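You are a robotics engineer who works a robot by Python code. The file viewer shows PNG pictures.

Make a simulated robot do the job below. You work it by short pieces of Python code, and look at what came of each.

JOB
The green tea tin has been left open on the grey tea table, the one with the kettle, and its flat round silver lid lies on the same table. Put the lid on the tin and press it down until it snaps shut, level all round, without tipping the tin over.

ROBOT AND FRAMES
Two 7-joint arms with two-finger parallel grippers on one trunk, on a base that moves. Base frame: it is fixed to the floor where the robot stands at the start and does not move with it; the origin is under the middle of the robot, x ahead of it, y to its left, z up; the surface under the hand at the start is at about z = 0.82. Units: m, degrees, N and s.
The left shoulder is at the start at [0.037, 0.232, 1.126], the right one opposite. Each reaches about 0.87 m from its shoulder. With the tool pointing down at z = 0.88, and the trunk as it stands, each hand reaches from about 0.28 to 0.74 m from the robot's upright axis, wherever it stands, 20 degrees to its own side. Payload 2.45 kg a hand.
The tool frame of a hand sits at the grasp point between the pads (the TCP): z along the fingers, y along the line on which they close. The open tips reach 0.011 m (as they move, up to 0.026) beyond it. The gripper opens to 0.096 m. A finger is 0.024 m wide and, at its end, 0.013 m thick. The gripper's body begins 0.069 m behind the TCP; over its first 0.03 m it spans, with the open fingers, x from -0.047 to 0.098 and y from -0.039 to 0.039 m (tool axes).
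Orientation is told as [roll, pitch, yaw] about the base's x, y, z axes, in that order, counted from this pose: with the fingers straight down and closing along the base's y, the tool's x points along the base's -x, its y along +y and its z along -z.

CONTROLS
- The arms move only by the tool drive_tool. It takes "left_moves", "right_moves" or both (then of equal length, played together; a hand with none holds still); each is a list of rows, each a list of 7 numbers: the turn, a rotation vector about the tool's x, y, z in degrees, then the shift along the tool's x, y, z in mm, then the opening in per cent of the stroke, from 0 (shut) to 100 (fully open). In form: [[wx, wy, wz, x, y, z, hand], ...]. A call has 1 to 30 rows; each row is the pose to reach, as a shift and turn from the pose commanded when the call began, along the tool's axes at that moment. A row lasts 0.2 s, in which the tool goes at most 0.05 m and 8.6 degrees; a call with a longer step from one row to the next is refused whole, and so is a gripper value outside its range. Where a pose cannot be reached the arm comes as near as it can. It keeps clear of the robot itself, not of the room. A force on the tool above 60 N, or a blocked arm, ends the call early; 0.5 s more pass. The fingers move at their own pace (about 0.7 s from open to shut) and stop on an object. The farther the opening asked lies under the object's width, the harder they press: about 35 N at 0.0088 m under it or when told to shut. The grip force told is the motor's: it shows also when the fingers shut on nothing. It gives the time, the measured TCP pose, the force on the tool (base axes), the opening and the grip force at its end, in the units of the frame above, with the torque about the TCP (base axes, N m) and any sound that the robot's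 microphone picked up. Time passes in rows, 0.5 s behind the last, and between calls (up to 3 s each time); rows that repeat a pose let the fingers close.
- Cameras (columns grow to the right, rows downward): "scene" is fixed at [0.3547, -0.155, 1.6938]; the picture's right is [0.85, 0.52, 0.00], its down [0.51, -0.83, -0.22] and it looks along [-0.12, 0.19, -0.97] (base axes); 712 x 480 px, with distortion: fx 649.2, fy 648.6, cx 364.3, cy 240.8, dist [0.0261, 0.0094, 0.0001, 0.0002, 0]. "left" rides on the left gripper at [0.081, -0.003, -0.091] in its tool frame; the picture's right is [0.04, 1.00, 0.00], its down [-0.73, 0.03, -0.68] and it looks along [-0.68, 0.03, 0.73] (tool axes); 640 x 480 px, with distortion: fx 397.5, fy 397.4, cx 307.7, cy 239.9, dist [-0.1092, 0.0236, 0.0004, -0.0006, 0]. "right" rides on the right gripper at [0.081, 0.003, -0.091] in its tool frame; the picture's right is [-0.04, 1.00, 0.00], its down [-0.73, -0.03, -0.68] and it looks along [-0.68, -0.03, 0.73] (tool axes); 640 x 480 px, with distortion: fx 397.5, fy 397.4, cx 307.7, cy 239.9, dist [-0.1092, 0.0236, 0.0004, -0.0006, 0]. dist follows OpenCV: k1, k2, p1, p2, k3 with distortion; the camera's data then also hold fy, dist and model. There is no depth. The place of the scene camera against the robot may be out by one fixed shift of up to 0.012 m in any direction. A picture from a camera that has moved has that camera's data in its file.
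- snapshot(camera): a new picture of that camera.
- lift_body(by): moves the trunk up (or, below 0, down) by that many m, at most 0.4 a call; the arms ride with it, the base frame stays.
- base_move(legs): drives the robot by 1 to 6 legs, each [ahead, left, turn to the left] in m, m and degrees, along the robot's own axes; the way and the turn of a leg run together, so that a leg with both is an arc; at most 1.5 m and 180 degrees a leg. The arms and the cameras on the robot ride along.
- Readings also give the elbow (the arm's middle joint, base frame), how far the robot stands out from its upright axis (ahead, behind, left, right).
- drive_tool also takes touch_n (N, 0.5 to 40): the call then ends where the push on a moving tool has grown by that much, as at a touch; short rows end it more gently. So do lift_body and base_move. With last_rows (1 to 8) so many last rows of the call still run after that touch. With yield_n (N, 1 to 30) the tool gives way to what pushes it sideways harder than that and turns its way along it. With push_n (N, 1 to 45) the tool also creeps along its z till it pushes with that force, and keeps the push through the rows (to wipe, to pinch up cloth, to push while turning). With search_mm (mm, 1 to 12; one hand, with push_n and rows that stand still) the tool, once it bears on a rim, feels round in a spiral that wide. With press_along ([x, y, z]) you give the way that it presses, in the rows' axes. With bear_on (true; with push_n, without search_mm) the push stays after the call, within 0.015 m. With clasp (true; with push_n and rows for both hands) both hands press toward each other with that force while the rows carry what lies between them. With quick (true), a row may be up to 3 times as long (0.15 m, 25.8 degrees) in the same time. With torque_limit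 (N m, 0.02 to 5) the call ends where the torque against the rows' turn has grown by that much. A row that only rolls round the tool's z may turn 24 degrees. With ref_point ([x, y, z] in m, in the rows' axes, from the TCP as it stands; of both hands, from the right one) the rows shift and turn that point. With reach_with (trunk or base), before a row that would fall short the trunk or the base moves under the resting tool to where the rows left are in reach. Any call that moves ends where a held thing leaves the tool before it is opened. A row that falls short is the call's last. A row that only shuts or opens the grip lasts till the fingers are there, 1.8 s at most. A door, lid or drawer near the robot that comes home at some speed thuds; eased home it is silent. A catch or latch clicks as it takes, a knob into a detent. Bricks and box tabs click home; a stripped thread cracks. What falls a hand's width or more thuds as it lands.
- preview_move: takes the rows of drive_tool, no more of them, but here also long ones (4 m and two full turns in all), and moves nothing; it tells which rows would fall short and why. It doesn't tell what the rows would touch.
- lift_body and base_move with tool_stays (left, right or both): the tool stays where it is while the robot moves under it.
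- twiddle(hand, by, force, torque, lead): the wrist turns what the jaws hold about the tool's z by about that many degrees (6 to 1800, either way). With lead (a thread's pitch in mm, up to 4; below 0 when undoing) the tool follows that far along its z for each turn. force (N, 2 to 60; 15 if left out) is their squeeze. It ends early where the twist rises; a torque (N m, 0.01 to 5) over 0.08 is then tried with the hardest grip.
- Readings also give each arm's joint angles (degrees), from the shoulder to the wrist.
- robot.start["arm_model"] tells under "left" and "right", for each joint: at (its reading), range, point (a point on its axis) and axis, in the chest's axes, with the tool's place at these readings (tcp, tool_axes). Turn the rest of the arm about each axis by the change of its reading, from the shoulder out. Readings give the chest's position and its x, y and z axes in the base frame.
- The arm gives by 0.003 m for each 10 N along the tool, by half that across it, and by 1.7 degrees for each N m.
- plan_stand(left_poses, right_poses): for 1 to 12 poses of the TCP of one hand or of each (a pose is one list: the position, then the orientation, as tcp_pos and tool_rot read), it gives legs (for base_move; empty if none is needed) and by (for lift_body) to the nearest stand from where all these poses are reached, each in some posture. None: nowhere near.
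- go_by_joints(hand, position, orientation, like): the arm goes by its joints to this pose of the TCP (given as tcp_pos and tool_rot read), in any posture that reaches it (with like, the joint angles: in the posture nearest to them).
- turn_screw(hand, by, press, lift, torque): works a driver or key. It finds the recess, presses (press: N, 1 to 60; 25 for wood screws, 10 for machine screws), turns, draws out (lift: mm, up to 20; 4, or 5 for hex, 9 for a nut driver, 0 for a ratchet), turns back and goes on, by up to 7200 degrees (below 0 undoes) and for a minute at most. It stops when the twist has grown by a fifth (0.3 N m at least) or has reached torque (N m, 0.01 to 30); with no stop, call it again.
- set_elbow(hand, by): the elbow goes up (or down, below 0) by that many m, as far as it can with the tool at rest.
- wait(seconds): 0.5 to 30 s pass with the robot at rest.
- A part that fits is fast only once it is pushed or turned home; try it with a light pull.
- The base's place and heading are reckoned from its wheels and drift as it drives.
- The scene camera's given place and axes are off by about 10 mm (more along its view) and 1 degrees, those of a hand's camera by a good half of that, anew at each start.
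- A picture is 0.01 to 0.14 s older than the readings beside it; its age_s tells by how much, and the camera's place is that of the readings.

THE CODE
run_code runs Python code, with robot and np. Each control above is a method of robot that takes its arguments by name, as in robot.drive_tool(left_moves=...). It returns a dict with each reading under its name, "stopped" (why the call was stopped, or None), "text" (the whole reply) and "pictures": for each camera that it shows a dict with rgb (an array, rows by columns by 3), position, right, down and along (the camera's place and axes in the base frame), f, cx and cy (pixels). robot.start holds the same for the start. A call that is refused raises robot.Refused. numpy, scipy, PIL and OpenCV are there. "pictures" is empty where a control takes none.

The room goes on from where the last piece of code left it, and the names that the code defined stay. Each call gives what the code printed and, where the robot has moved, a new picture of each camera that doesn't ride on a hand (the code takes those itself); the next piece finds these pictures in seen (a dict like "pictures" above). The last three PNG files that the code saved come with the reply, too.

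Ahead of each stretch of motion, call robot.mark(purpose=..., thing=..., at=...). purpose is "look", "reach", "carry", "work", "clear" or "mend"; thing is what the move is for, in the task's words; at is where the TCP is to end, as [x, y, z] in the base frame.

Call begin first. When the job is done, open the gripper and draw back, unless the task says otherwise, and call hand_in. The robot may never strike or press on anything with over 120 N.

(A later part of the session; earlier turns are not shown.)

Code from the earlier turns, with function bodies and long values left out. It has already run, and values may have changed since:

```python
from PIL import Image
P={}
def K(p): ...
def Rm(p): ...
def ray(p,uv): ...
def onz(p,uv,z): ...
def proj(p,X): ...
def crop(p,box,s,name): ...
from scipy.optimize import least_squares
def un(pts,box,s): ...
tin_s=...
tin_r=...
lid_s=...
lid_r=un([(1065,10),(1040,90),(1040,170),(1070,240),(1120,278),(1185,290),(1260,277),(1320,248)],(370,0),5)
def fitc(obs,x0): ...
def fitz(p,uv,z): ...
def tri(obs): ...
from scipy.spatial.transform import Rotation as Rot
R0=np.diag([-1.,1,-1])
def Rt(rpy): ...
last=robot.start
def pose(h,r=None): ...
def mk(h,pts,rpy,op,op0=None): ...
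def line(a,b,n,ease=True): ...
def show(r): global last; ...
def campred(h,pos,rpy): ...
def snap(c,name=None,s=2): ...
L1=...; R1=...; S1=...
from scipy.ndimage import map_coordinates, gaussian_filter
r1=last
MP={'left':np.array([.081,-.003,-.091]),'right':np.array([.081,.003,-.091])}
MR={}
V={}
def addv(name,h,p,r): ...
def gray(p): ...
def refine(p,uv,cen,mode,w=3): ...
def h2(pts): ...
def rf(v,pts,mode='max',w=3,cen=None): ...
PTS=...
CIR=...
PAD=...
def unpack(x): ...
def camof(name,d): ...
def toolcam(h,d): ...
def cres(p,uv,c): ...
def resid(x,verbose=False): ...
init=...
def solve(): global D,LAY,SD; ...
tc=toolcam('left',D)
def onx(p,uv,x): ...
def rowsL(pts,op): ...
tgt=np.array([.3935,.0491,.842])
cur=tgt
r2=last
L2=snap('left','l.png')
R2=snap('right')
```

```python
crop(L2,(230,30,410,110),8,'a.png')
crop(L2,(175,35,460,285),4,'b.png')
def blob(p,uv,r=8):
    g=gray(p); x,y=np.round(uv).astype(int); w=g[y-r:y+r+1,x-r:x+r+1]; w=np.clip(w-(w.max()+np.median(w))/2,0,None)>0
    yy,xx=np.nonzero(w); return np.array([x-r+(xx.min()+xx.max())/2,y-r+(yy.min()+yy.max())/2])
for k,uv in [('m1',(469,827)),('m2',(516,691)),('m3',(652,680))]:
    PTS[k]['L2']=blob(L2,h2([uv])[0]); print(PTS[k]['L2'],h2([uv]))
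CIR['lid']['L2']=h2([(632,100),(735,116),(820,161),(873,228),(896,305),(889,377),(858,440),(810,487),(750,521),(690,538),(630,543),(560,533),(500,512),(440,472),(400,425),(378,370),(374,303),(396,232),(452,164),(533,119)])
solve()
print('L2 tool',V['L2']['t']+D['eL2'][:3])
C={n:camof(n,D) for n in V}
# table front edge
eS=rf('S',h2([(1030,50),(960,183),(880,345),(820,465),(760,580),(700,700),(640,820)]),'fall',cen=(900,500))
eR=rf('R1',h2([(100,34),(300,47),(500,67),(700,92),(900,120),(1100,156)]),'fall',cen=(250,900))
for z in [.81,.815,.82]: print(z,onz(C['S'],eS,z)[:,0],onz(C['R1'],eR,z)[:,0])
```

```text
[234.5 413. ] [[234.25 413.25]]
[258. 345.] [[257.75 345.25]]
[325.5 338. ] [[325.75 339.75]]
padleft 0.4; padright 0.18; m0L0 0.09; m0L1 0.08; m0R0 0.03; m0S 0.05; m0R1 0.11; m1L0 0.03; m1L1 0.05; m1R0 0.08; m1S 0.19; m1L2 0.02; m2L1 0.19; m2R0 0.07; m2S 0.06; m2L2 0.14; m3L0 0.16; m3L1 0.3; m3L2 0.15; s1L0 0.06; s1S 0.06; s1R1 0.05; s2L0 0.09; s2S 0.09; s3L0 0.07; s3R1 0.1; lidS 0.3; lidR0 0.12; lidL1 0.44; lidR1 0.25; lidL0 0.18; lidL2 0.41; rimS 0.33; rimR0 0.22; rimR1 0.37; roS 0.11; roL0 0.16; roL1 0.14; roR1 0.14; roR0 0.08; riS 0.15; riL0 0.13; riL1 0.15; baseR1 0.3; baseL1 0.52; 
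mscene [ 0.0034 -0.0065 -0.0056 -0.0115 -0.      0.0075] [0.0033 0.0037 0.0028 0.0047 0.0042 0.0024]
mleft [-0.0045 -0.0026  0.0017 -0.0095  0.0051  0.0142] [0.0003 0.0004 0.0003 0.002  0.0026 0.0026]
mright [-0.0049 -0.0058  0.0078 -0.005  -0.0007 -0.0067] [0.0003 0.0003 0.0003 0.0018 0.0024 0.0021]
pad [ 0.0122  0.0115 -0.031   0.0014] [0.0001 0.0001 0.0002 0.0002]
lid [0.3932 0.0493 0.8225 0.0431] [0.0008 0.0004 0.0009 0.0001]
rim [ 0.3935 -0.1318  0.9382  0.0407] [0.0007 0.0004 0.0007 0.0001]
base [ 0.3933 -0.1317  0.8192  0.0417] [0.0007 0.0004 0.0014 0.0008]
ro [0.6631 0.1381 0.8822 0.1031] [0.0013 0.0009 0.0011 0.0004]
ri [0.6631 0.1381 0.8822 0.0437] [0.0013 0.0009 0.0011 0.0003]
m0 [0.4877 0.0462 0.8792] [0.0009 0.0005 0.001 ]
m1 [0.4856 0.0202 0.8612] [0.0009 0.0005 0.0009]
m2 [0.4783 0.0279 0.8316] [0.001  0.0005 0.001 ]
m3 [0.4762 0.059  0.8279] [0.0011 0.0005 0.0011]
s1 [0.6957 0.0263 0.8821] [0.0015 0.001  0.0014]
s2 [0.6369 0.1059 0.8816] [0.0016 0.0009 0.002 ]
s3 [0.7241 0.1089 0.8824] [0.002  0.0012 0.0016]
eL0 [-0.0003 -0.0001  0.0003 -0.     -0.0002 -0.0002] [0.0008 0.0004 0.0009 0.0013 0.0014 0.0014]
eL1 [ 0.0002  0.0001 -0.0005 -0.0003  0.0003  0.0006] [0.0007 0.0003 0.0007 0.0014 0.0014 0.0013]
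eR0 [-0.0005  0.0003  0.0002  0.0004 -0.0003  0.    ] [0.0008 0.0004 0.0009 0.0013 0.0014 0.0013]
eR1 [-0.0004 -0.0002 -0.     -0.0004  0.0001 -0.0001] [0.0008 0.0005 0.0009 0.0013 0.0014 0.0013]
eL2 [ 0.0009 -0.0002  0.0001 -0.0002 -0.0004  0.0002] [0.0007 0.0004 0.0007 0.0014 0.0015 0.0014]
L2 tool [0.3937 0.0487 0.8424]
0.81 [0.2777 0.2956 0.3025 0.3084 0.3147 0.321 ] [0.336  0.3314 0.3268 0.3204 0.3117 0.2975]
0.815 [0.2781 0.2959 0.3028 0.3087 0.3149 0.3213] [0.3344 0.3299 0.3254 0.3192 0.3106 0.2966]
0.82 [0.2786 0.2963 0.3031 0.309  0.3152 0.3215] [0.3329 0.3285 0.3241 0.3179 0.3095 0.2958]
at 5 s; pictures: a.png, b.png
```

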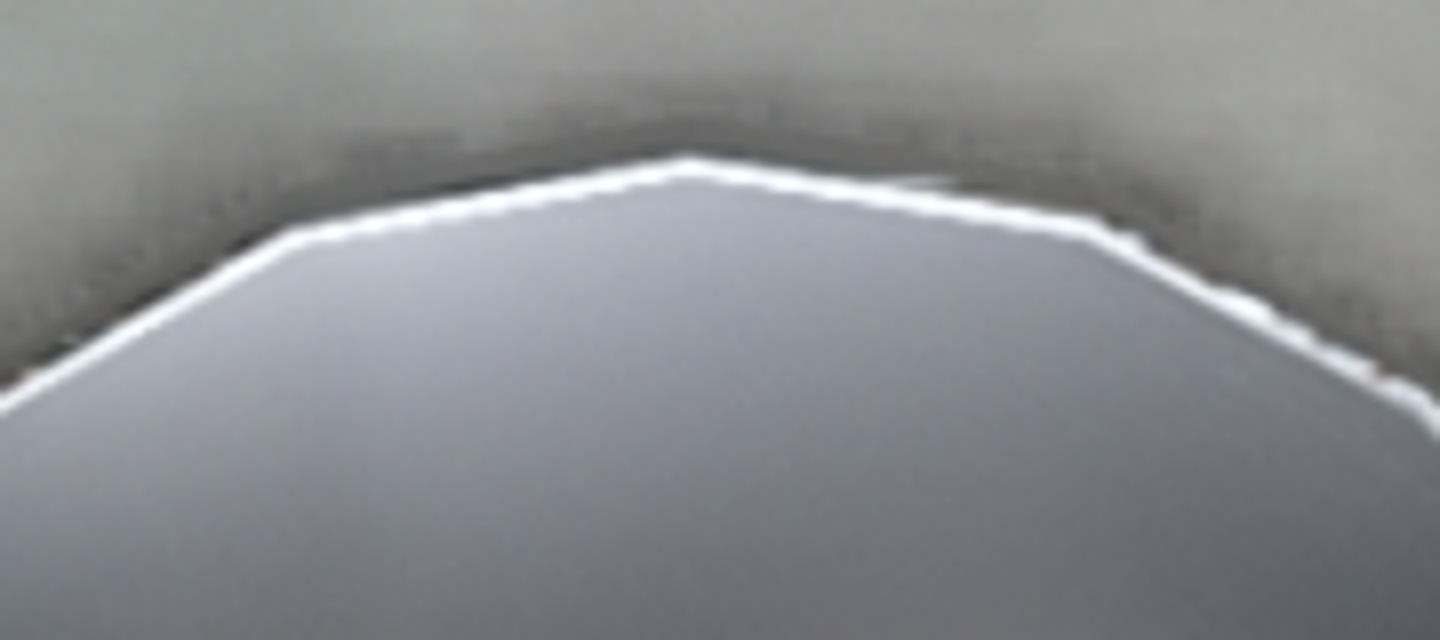

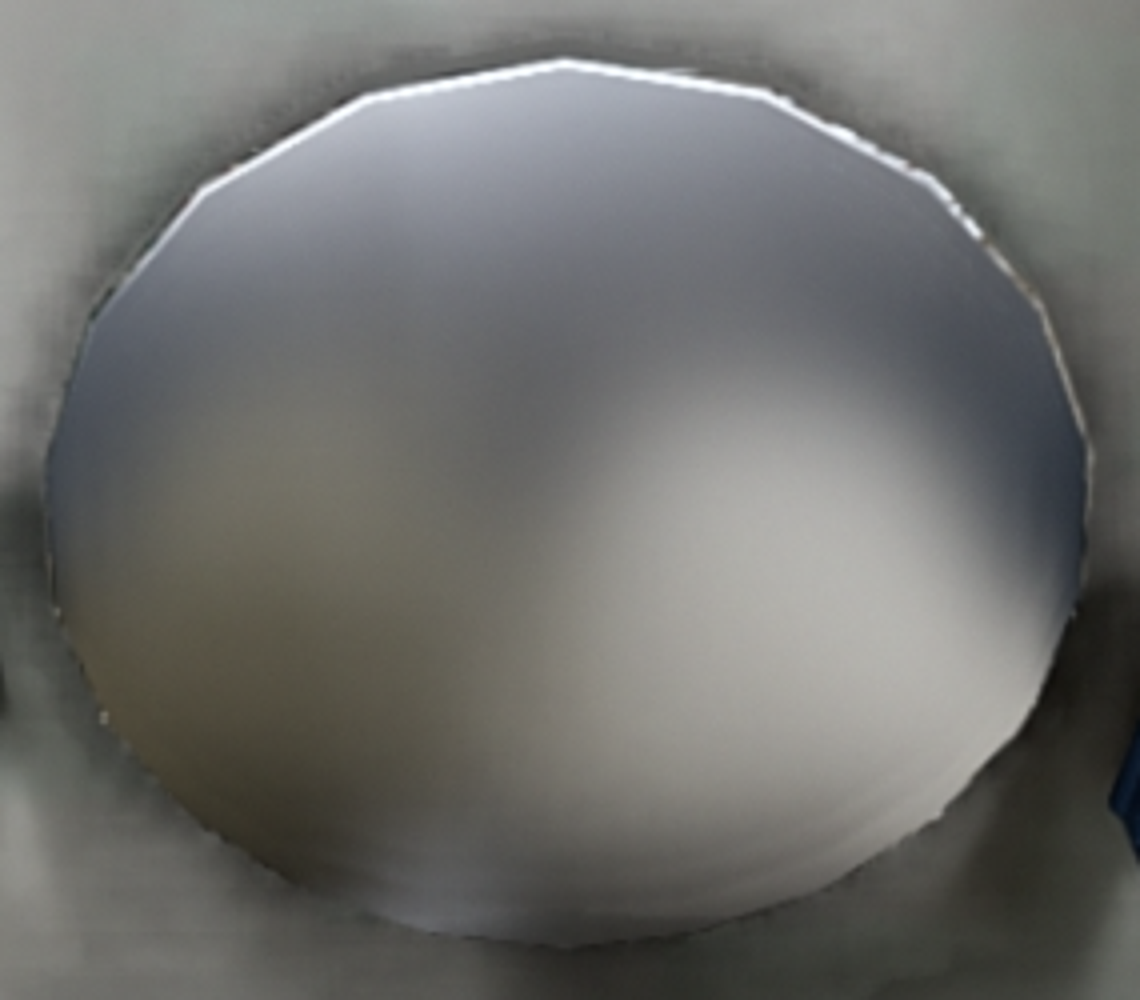

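```python
cur=V['L2']['t']+D['eL2'][:3]
zs=[.840,.837,.8345,.833,.832,.831,.830,.829,.828,.827,.826,.825,.824,.823]
pts=[[.3932,.0493,z] for z in zs]
robot.mark(purpose='reach',thing='flat round silver lid',at=[.3932,.0493,.829])
show(robot.drive_tool(left_moves=rowsL(pts,95),touch_n=2.5)); r3=last
L3=snap('left','l.png'); R3=snap('right'); addv('L3','left',L3,r3)
crop(R3,(410,70,560,190),8,'a.png')
```

```text
stopped: stopped in row 7 (left hand): the force on the tool changed by as much as was asked; the commanded pose now lies on the row's line, as far along as the tool got
t: 6.8
left_tcp_pos: [0.394, 0.0499, 0.8335]
left_tool_rot: [0.0, 0.2, 0.0]
left_ft_force: [-0.1, 1.0, 1.8]
left_wrist_torque: [-0.09, 0.0, -0.03]
left_width: 0.0907
left_grip_force: 0.5
left_joint angles: [87.7, 27.7, -96.9, 115.1, -100.0, 83.4, -91.6]
left_elbow: [0.3512, 0.3657, 1.0831]
right_tcp_pos: [0.3176, -0.3308, 1.0265]
right_tool_rot: [28.0, -8.1, 20.1]
right_ft_force: [0.3, -0.4, 0.3]
right_wrist_torque: [0.0, -0.01, 0.01]
right_width: 0.0957
right_grip_force: 0.0
right_joint angles: [-12.6, 86.1, 35.8, 125.6, -57.4, 91.6, -163.1]
right_elbow: [0.0596, -0.5756, 1.1142]
left joints allow a turn about the tool's z of: [80.0, -270.0]
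trunk travel left (down, up): [-0.294, 0.273]
robot x, y, heading: [0.0001, -0.0019, -0.0]
stands out: [0.446, 0.275, 0.426, 0.648]
chest position: [0.0208, -0.0028, 1.1263]
chest axes: [[0.9964, 0.0002, -0.0842], [0.0, 1.0, 0.002], [0.0842, -0.002, 0.9964]]
stopped in row 7 (left hand): the force on the tool changed by as much as was asked; the commanded pose now lies on the row's line, as far along as the tool got
L3 [0.3929 0.0504 0.8333] [0.394  0.0499 0.8335]
at 7 s; pictures: scene, l.png, a.png
```

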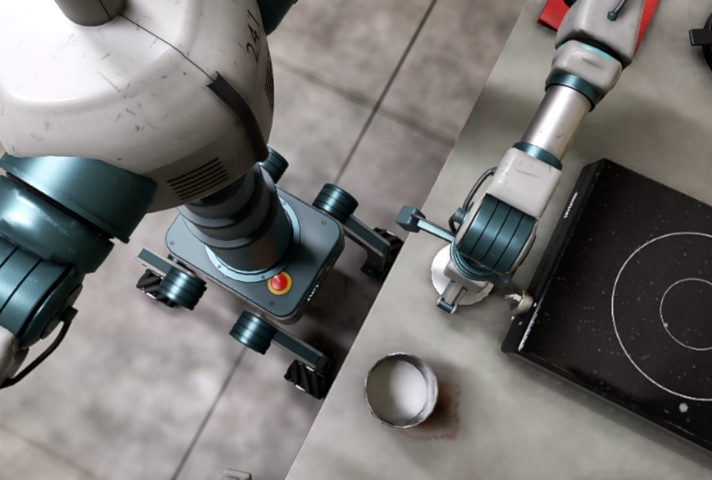

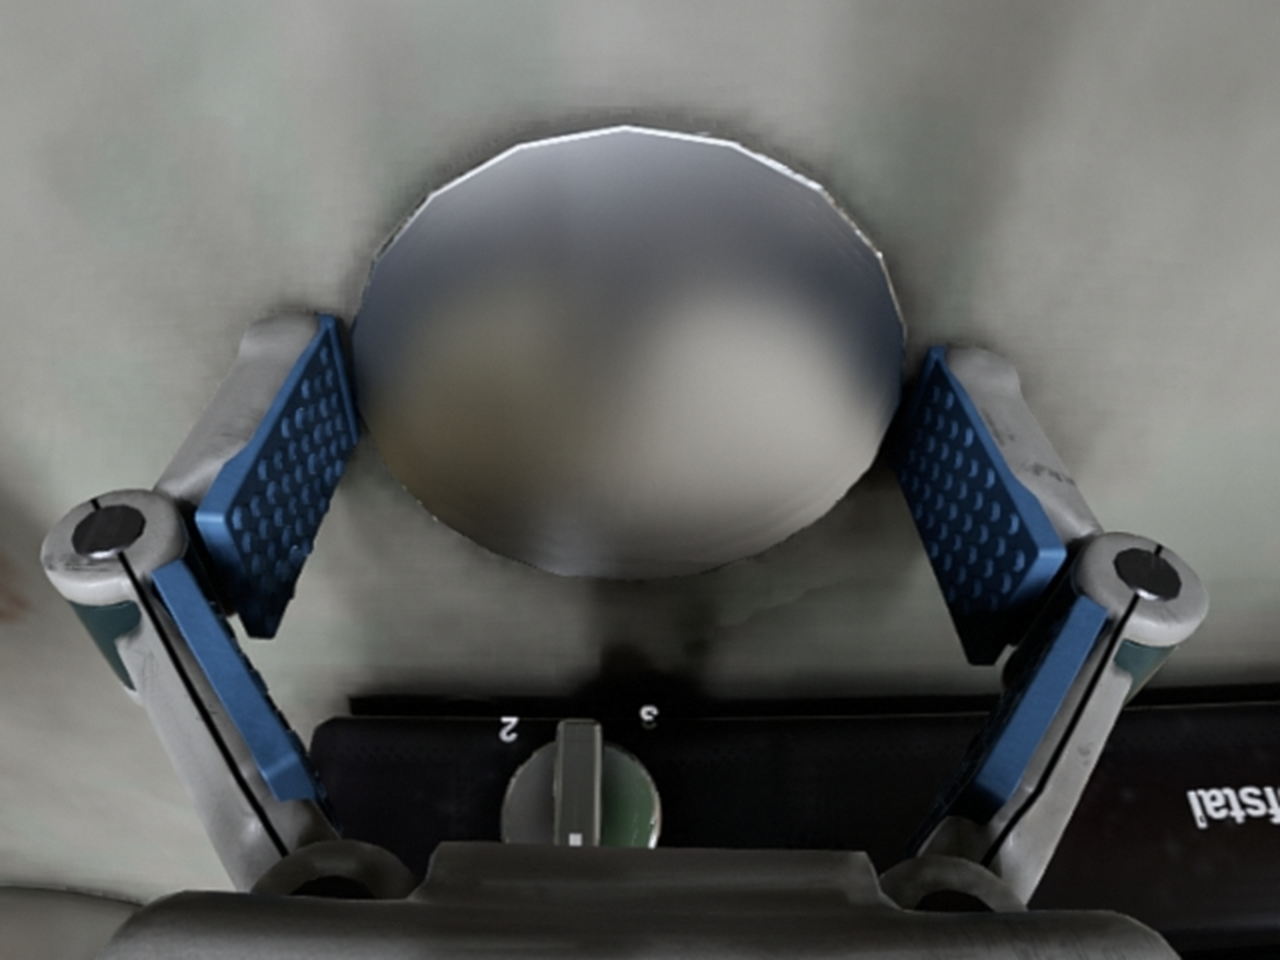

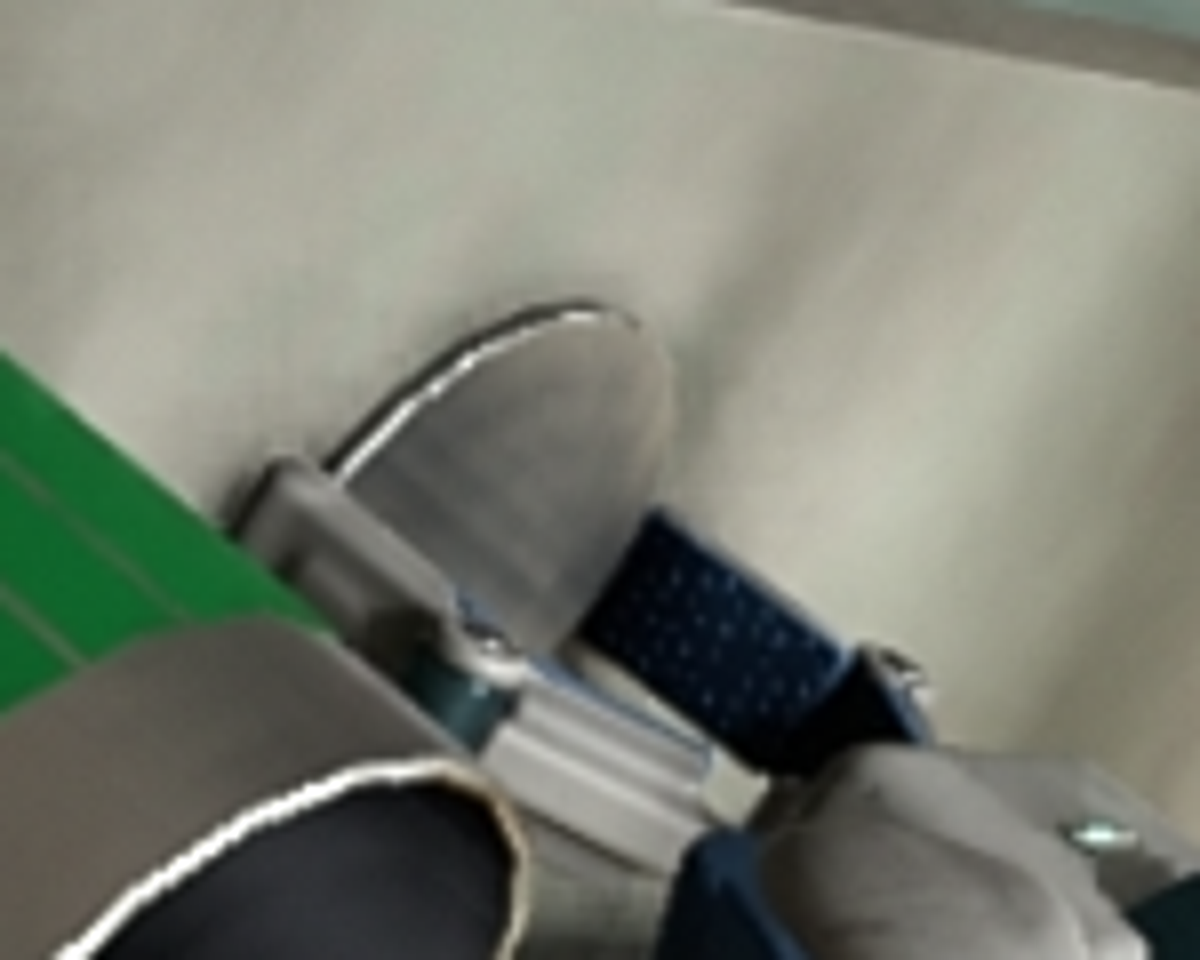

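```python
for k,uv in [('m2',(509,728))]:
    PTS[k]['L3']=blob(L3,h2([uv])[0])
CIR['lid']['L3']=h2([(627,126),(735,142),(822,188),(880,256),(905,333),(897,407),(866,472),(815,521),(755,556),(690,574),(620,579),(555,572),(490,549),(432,514),(385,462),(356,398),(352,332),(375,260),(433,193),(519,146)])
solve(); C={n:camof(n,D) for n in V}
print('L3 tool',V['L3']['t']+D['eL3'][:3])
def ortho(p,xs,ys,z):
    X,Y=np.meshgrid(xs,ys); uv=proj(p,np.c_[X.ravel(),Y.ravel(),np.full(X.size,z)])
    return np.stack([map_coordinates(p['rgb'][...,c].astype(float),[uv[:,1],uv[:,0]],order=1).reshape(X.shape) for c in range(3)],-1)
xs=np.arange(.44,.52,.0005);ys=np.arange(-.19,-.07,.0005)
Image.fromarray(np.hstack([ortho(C[n],xs,ys,.819) for n in ['S','R0','R1','L0','L1']]).astype(np.uint8)).resize((1600,480)).save('b.png')
def feat(im):
    f=np.log(im[...,0]+5)-np.log(im[...,1]+5); return gaussian_filter(f,2)-gaussian_filter(f,12)
for z in np.arange(.810,.8261,.002):
    o={n:feat(ortho(C[n],xs,ys,z))[40:130,50:130] for n in ['S','R0','R1','L0','L1']}
    print(round(z,3),[round(np.corrcoef(o[a].ravel(),o[b].ravel())[0,1],3) for a,b in [('R1','L1'),('R1','L0'),('R0','L1'),('S','L1'),('S','R1'),('R0','R1')]])
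crop(L3,(130,130,230,250),9,'a.png')
```

```text
padleft 0.41; padright 0.19; m0L0 0.09; m0L1 0.08; m0R0 0.02; m0S 0.04; m0R1 0.1; m1L0 0.02; m1L1 0.06; m1R0 0.08; m1S 0.19; m1L2 0.02; m2L1 0.17; m2R0 0.11; m2S 0.03; m2L2 0.19; m2L3 0.15; m3L0 0.16; m3L1 0.3; m3L2 0.15; s1L0 0.06; s1S 0.06; s1R1 0.04; s2L0 0.08; s2S 0.09; s3L0 0.07; s3R1 0.1; lidS 0.3; lidR0 0.13; lidL1 0.44; lidR1 0.26; lidL0 0.19; lidL2 0.41; lidL3 0.38; rimS 0.33; rimR0 0.22; rimR1 0.37; roS 0.11; roL0 0.14; roL1 0.13; roR1 0.13; roR0 0.08; riS 0.15; riL0 0.12; riL1 0.14; baseR1 0.3; baseL1 0.53; 
mscene [ 0.0034 -0.0065 -0.0055 -0.0117  0.0001  0.0074] [0.0033 0.0037 0.0028 0.0047 0.0041 0.0023]
mleft [-0.0044 -0.0026  0.0018 -0.0092  0.0061  0.0143] [0.0003 0.0004 0.0003 0.0018 0.0023 0.0025]
mright [-0.0049 -0.0058  0.0078 -0.0047 -0.0002 -0.0064] [0.0003 0.0003 0.0003 0.0018 0.0023 0.0021]
pad [ 0.0123  0.0115 -0.031   0.0014] [0.0001 0.0001 0.0002 0.0002]
lid [0.3933 0.0494 0.8227 0.0431] [0.0007 0.0003 0.0008 0.0001]
rim [ 0.3936 -0.1317  0.9382  0.0407] [0.0006 0.0004 0.0007 0.0001]
base [ 0.3934 -0.1316  0.8192  0.0417] [0.0007 0.0004 0.0014 0.0008]
ro [0.6631 0.1382 0.8825 0.1031] [0.0012 0.0008 0.001  0.0004]
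ri [0.6631 0.1382 0.8825 0.0437] [0.0012 0.0008 0.001  0.0003]
m0 [0.4878 0.0463 0.8794] [0.0008 0.0004 0.0009]
m1 [0.4856 0.0203 0.8614] [0.0008 0.0004 0.0008]
m2 [0.4783 0.028  0.832 ] [0.0009 0.0004 0.0009]
m3 [0.4763 0.0591 0.8281] [0.001  0.0005 0.001 ]
s1 [0.6957 0.0264 0.8824] [0.0014 0.0009 0.0013]
s2 [0.637  0.106  0.8819] [0.0015 0.0009 0.002 ]
s3 [0.7242 0.109  0.8827] [0.0019 0.0011 0.0015]
eL0 [-0.0004 -0.0001  0.0003 -0.     -0.0001 -0.0003] [0.0008 0.0004 0.0009 0.0013 0.0014 0.0014]
eL1 [ 0.0002  0.0002 -0.0004 -0.0003  0.0004  0.0006] [0.0006 0.0003 0.0006 0.0014 0.0014 0.0013]
eR0 [-0.0005  0.0003  0.0003  0.0004 -0.0003  0.    ] [0.0008 0.0004 0.0009 0.0013 0.0014 0.0013]
eR1 [-0.0003 -0.0002 -0.0001 -0.0004  0.0001 -0.0001] [0.0008 0.0005 0.0009 0.0013 0.0014 0.0013]
eL2 [ 0.001  -0.0001  0.0002 -0.0002 -0.0004  0.0002] [0.0006 0.0003 0.0006 0.0014 0.0014 0.0013]
eL3 [ 0.     -0.0002 -0.0003  0.0001 -0.0002 -0.0001] [0.0006 0.0003 0.0006 0.0014 0.0014 0.0014]
L3 tool [0.3935 0.0499 0.8331]
0.81 [np.float64(-0.066), np.float64(-0.407), np.float64(-0.135), np.float64(-0.315), np.float64(0.178), np.float64(0.113)]
0.812 [np.float64(-0.208), np.float64(-0.393), np.float64(-0.182), np.float64(-0.355), np.float64(0.392), np.float64(0.26)]
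0.814 [np.float64(-0.244), np.float64(-0.124), np.float64(-0.058), np.float64(-0.149), np.float64(0.611), np.float64(0.412)]
0.816 [np.float64(0.089), np.float64(0.377), np.float64(0.314), np.float64(0.337), np.float64(0.823), np.float64(0.56)]
0.818 [np.float64(0.708), np.float64(0.875), np.float64(0.605), np.float64(0.731), np.float64(0.949), np.float64(0.676)]
0.82 [np.float64(0.532), np.float64(0.84), np.float64(0.418), np.float64(0.587), np.float64(0.892), np.float64(0.715)]
0.822 [np.float64(-0.104), np.float64(0.375), np.float64(-0.083), np.float64(0.037), np.float64(0.694), np.float64(0.65)]
0.824 [np.float64(-0.243), np.float64(-0.061), np.float64(-0.36), np.float64(-0.39), np.float64(0.474), np.float64(0.494)]
0.826 [np.float64(-0.155), np.float64(-0.245), np.float64(-0.198), np.float64(-0.422), np.float64(0.289), np.float64(0.299)]
at 7 s; pictures: b.png, a.png
```

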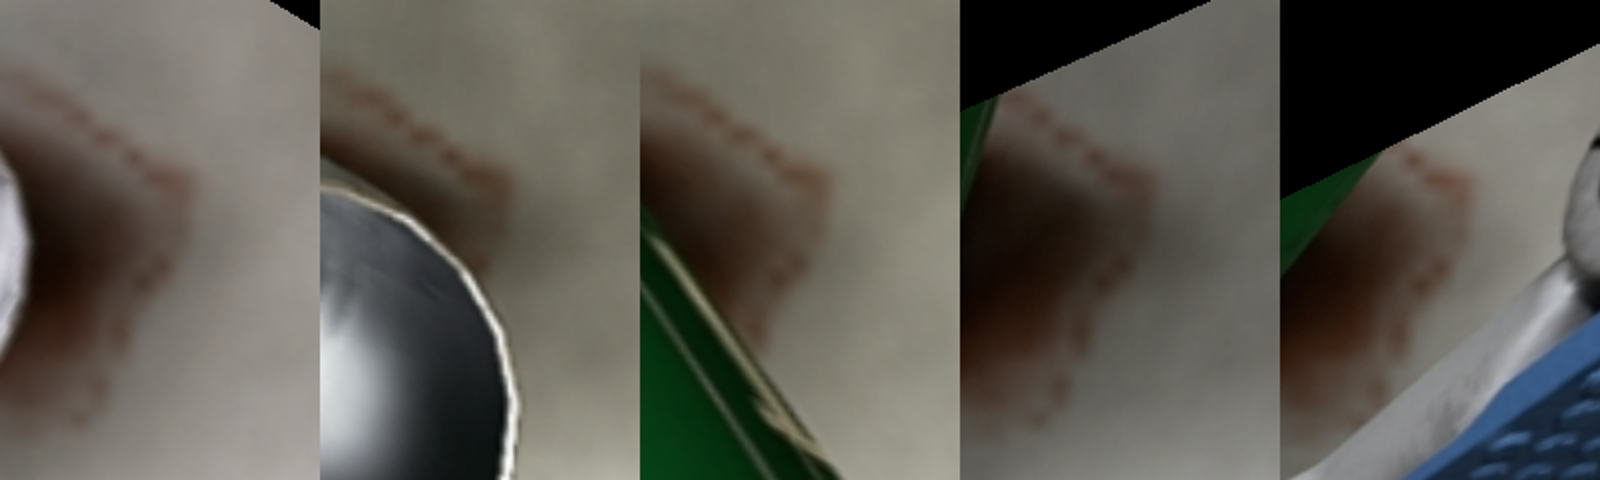

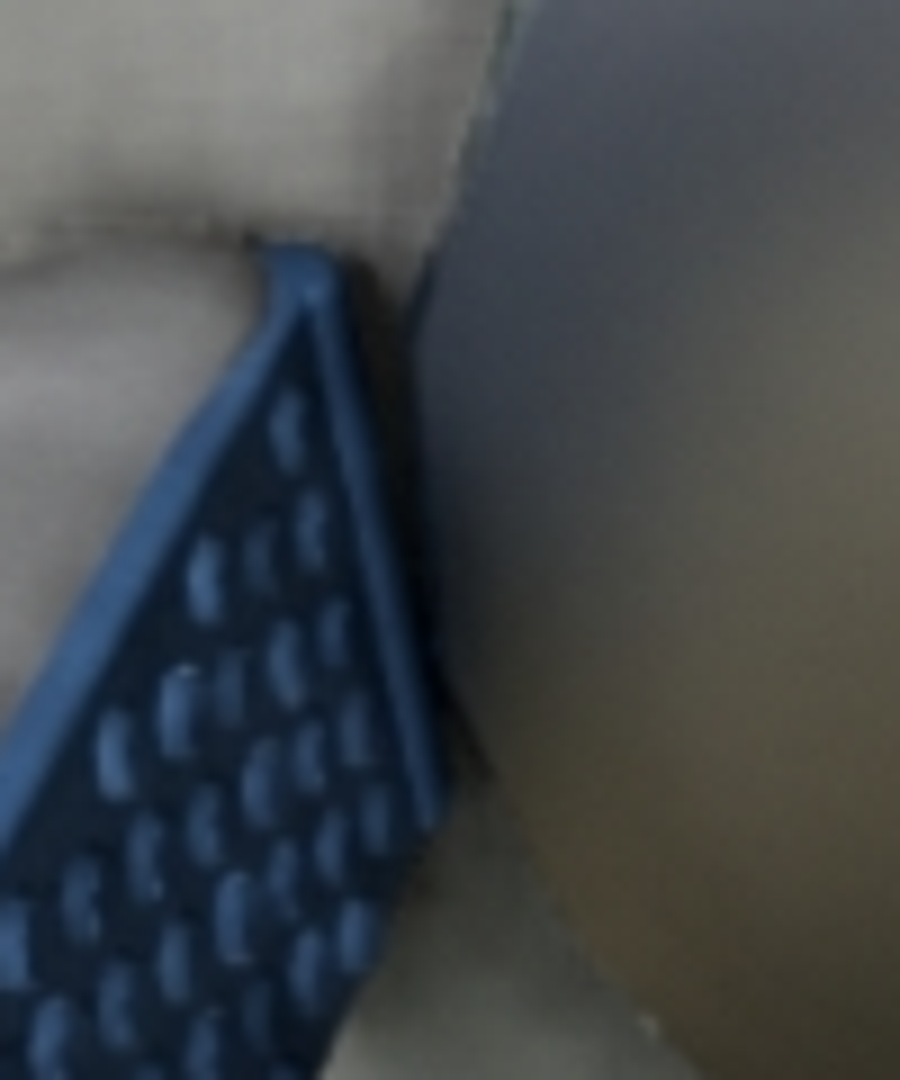

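```python
cur=V['L3']['t']+D['eL3'][:3]
robot.mark(purpose='reach',thing='flat round silver lid',at=[.3934,.0494,.834])
rows=[[0,0,0,0,0,-.3,90],[0,0,0,0,0,-.8,86],[0,0,0,0,0,-1.0,83],[0,0,0,0,0,-1.0,83]]
show(robot.drive_tool(left_moves=rows)); r4=last
L4=snap('left','l.png'); R4=snap('right'); addv('L4','left',L4,r4)
crop(R4,(410,70,560,190),8,'a.png')
```

```text
stopped: None
t: 7.9
left_tcp_pos: [0.3934, 0.0504, 0.8361]
left_tool_rot: [0.0, 0.0, 0.0]
left_ft_force: [0.7, -0.5, 4.5]
left_wrist_torque: [-0.01, -0.01, -0.02]
left_width: 0.0877
left_grip_force: 26.5
left_joint angles: [87.8, 27.7, -96.8, 115.3, -99.9, 83.5, -91.5]
left_elbow: [0.3521, 0.3645, 1.0826]
right_tcp_pos: [0.3177, -0.3309, 1.0264]
right_tool_rot: [28.0, -8.1, 20.1]
right_ft_force: [-0.9, -0.5, -0.3]
right_wrist_torque: [0.02, 0.01, 0.0]
right_width: 0.0957
right_grip_force: 0.1
right_joint angles: [-12.6, 86.1, 35.8, 125.6, -57.4, 91.6, -163.0]
right_elbow: [0.0596, -0.5756, 1.1142]
left joints allow a turn about the tool's z of: [80.0, -270.0]
trunk travel left (down, up): [-0.294, 0.273]
robot x, y, heading: [0.0001, -0.0019, -0.0]
stands out: [0.446, 0.275, 0.426, 0.648]
chest position: [0.0209, -0.0031, 1.1263]
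chest axes: [[0.9964, 0.0002, -0.0843], [0.0, 1.0, 0.0023], [0.0843, -0.0022, 0.9964]]
L4 [0.394  0.0504 0.8344] [0.3934 0.0504 0.8361]
at 8 s; pictures: scene, l.png, a.png
```

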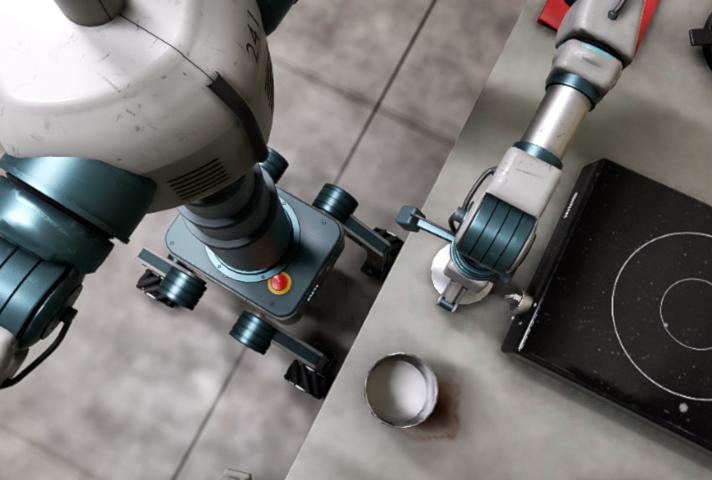

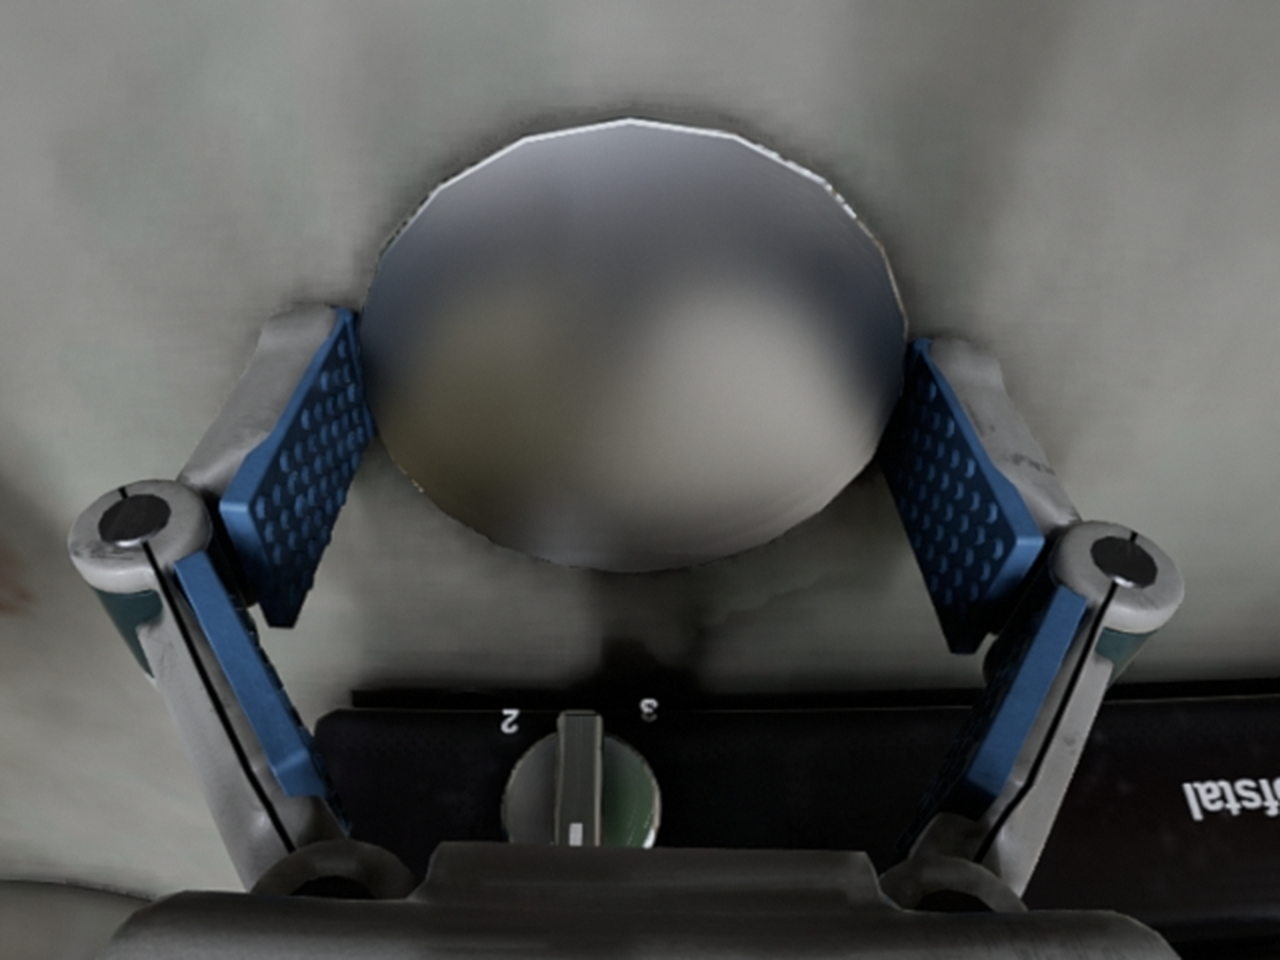

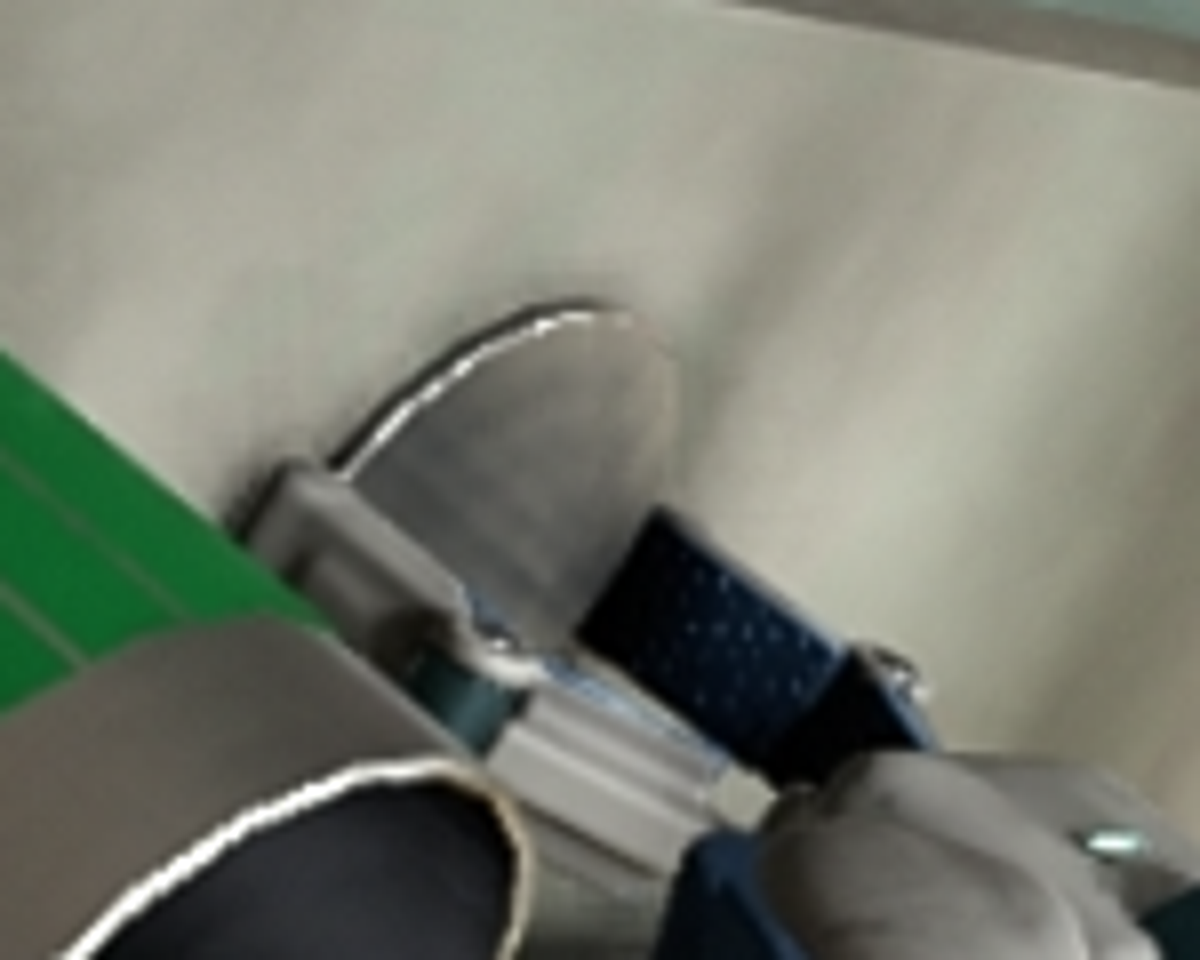

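```python
cur=np.array([.3936,.0501,.8338])
tgt=np.array([.3936,-.1317,.975])
from math import comb
def bez(cp,n):
    cp=np.array(cp); s=np.arange(1,n+1)/n; s=s*s*(3-2*s); k=len(cp)-1
    return [sum(comb(k,i)*t**i*(1-t)**(k-i)*cp[i] for i in range(k+1)) for t in s]
pts=bez([cur,[.3936,.052,.95],[.3936,.06,1.05],[.3936,-.11,1.02],tgt],18)
print(np.array(pts)[:,1:].T, np.linalg.norm(np.diff(np.array([cur]+pts),axis=0),axis=1).max())
rows=rowsL(pts,83)
t=robot.preview_move(left_moves=rows)['text']; print(t)
if 'every row' in t:
    robot.mark(purpose='carry',thing='flat round silver lid',at=tgt.tolist())
    show(robot.drive_tool(left_moves=rows)); r5=last; cur=tgt
    L5=snap('left','l.png'); R5=snap('right'); S5=snap('scene'); addv('L5','left',L5,r5)
    crop(R5,(360,130,530,290),7,'a.png')
```

```text
[[ 0.0502  0.0504  0.0506  0.0503  0.0485  0.044   0.0353  0.0217  0.0029
  -0.02   -0.0451 -0.0698 -0.0918 -0.1091 -0.1209 -0.1277 -0.1309 -0.1317]
 [ 0.8379  0.8496  0.8675  0.8901  0.9152  0.9409  0.9647  0.9846  0.9993
   1.008   1.0108  1.0086  1.003   0.9954  0.9877  0.981   0.9766  0.975 ]] 0.02602483053944404
every row is in reach
stopped: None
t: 11.9
left_tcp_pos: [0.3929, -0.1326, 0.9746]
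left_tool_rot: [0.1, 0.1, 0.0]
left_ft_force: [0.1, -0.5, -0.3]
left_wrist_torque: [0.03, -0.03, 0.0]
left_width: 0.0877
left_grip_force: 26.2
left_joint angles: [101.3, -2.2, -87.0, 90.5, -83.4, 92.6, -87.0]
left_elbow: [0.3772, 0.1892, 1.1638]
right_tcp_pos: [0.3177, -0.3309, 1.0265]
right_tool_rot: [28.0, -8.1, 20.1]
right_ft_force: [0.3, 0.1, 0.1]
right_wrist_torque: [-0.03, 0.03, 0.02]
right_width: 0.0957
right_grip_force: 0.1
right_joint angles: [-12.5, 86.3, 35.9, 125.8, -57.3, 91.4, -162.8]
right_elbow: [0.0583, -0.5741, 1.1116]
left joints allow a turn about the tool's z of: [80.0, -290.0]
trunk travel left (down, up): [-0.294, 0.273]
robot x, y, heading: [0.0001, -0.0019, -0.0]
stands out: [0.458, 0.275, 0.287, 0.65]
chest position: [0.0211, -0.0024, 1.126]
chest axes: [[0.9964, 0.0003, -0.0848], [0.0, 1.0, 0.0035], [0.0848, -0.0035, 0.9964]]
L5 [ 0.3942 -0.1325  0.9749] [ 0.3929 -0.1326  0.9746]
at 12 s; pictures: scene, l.png, a.png
```

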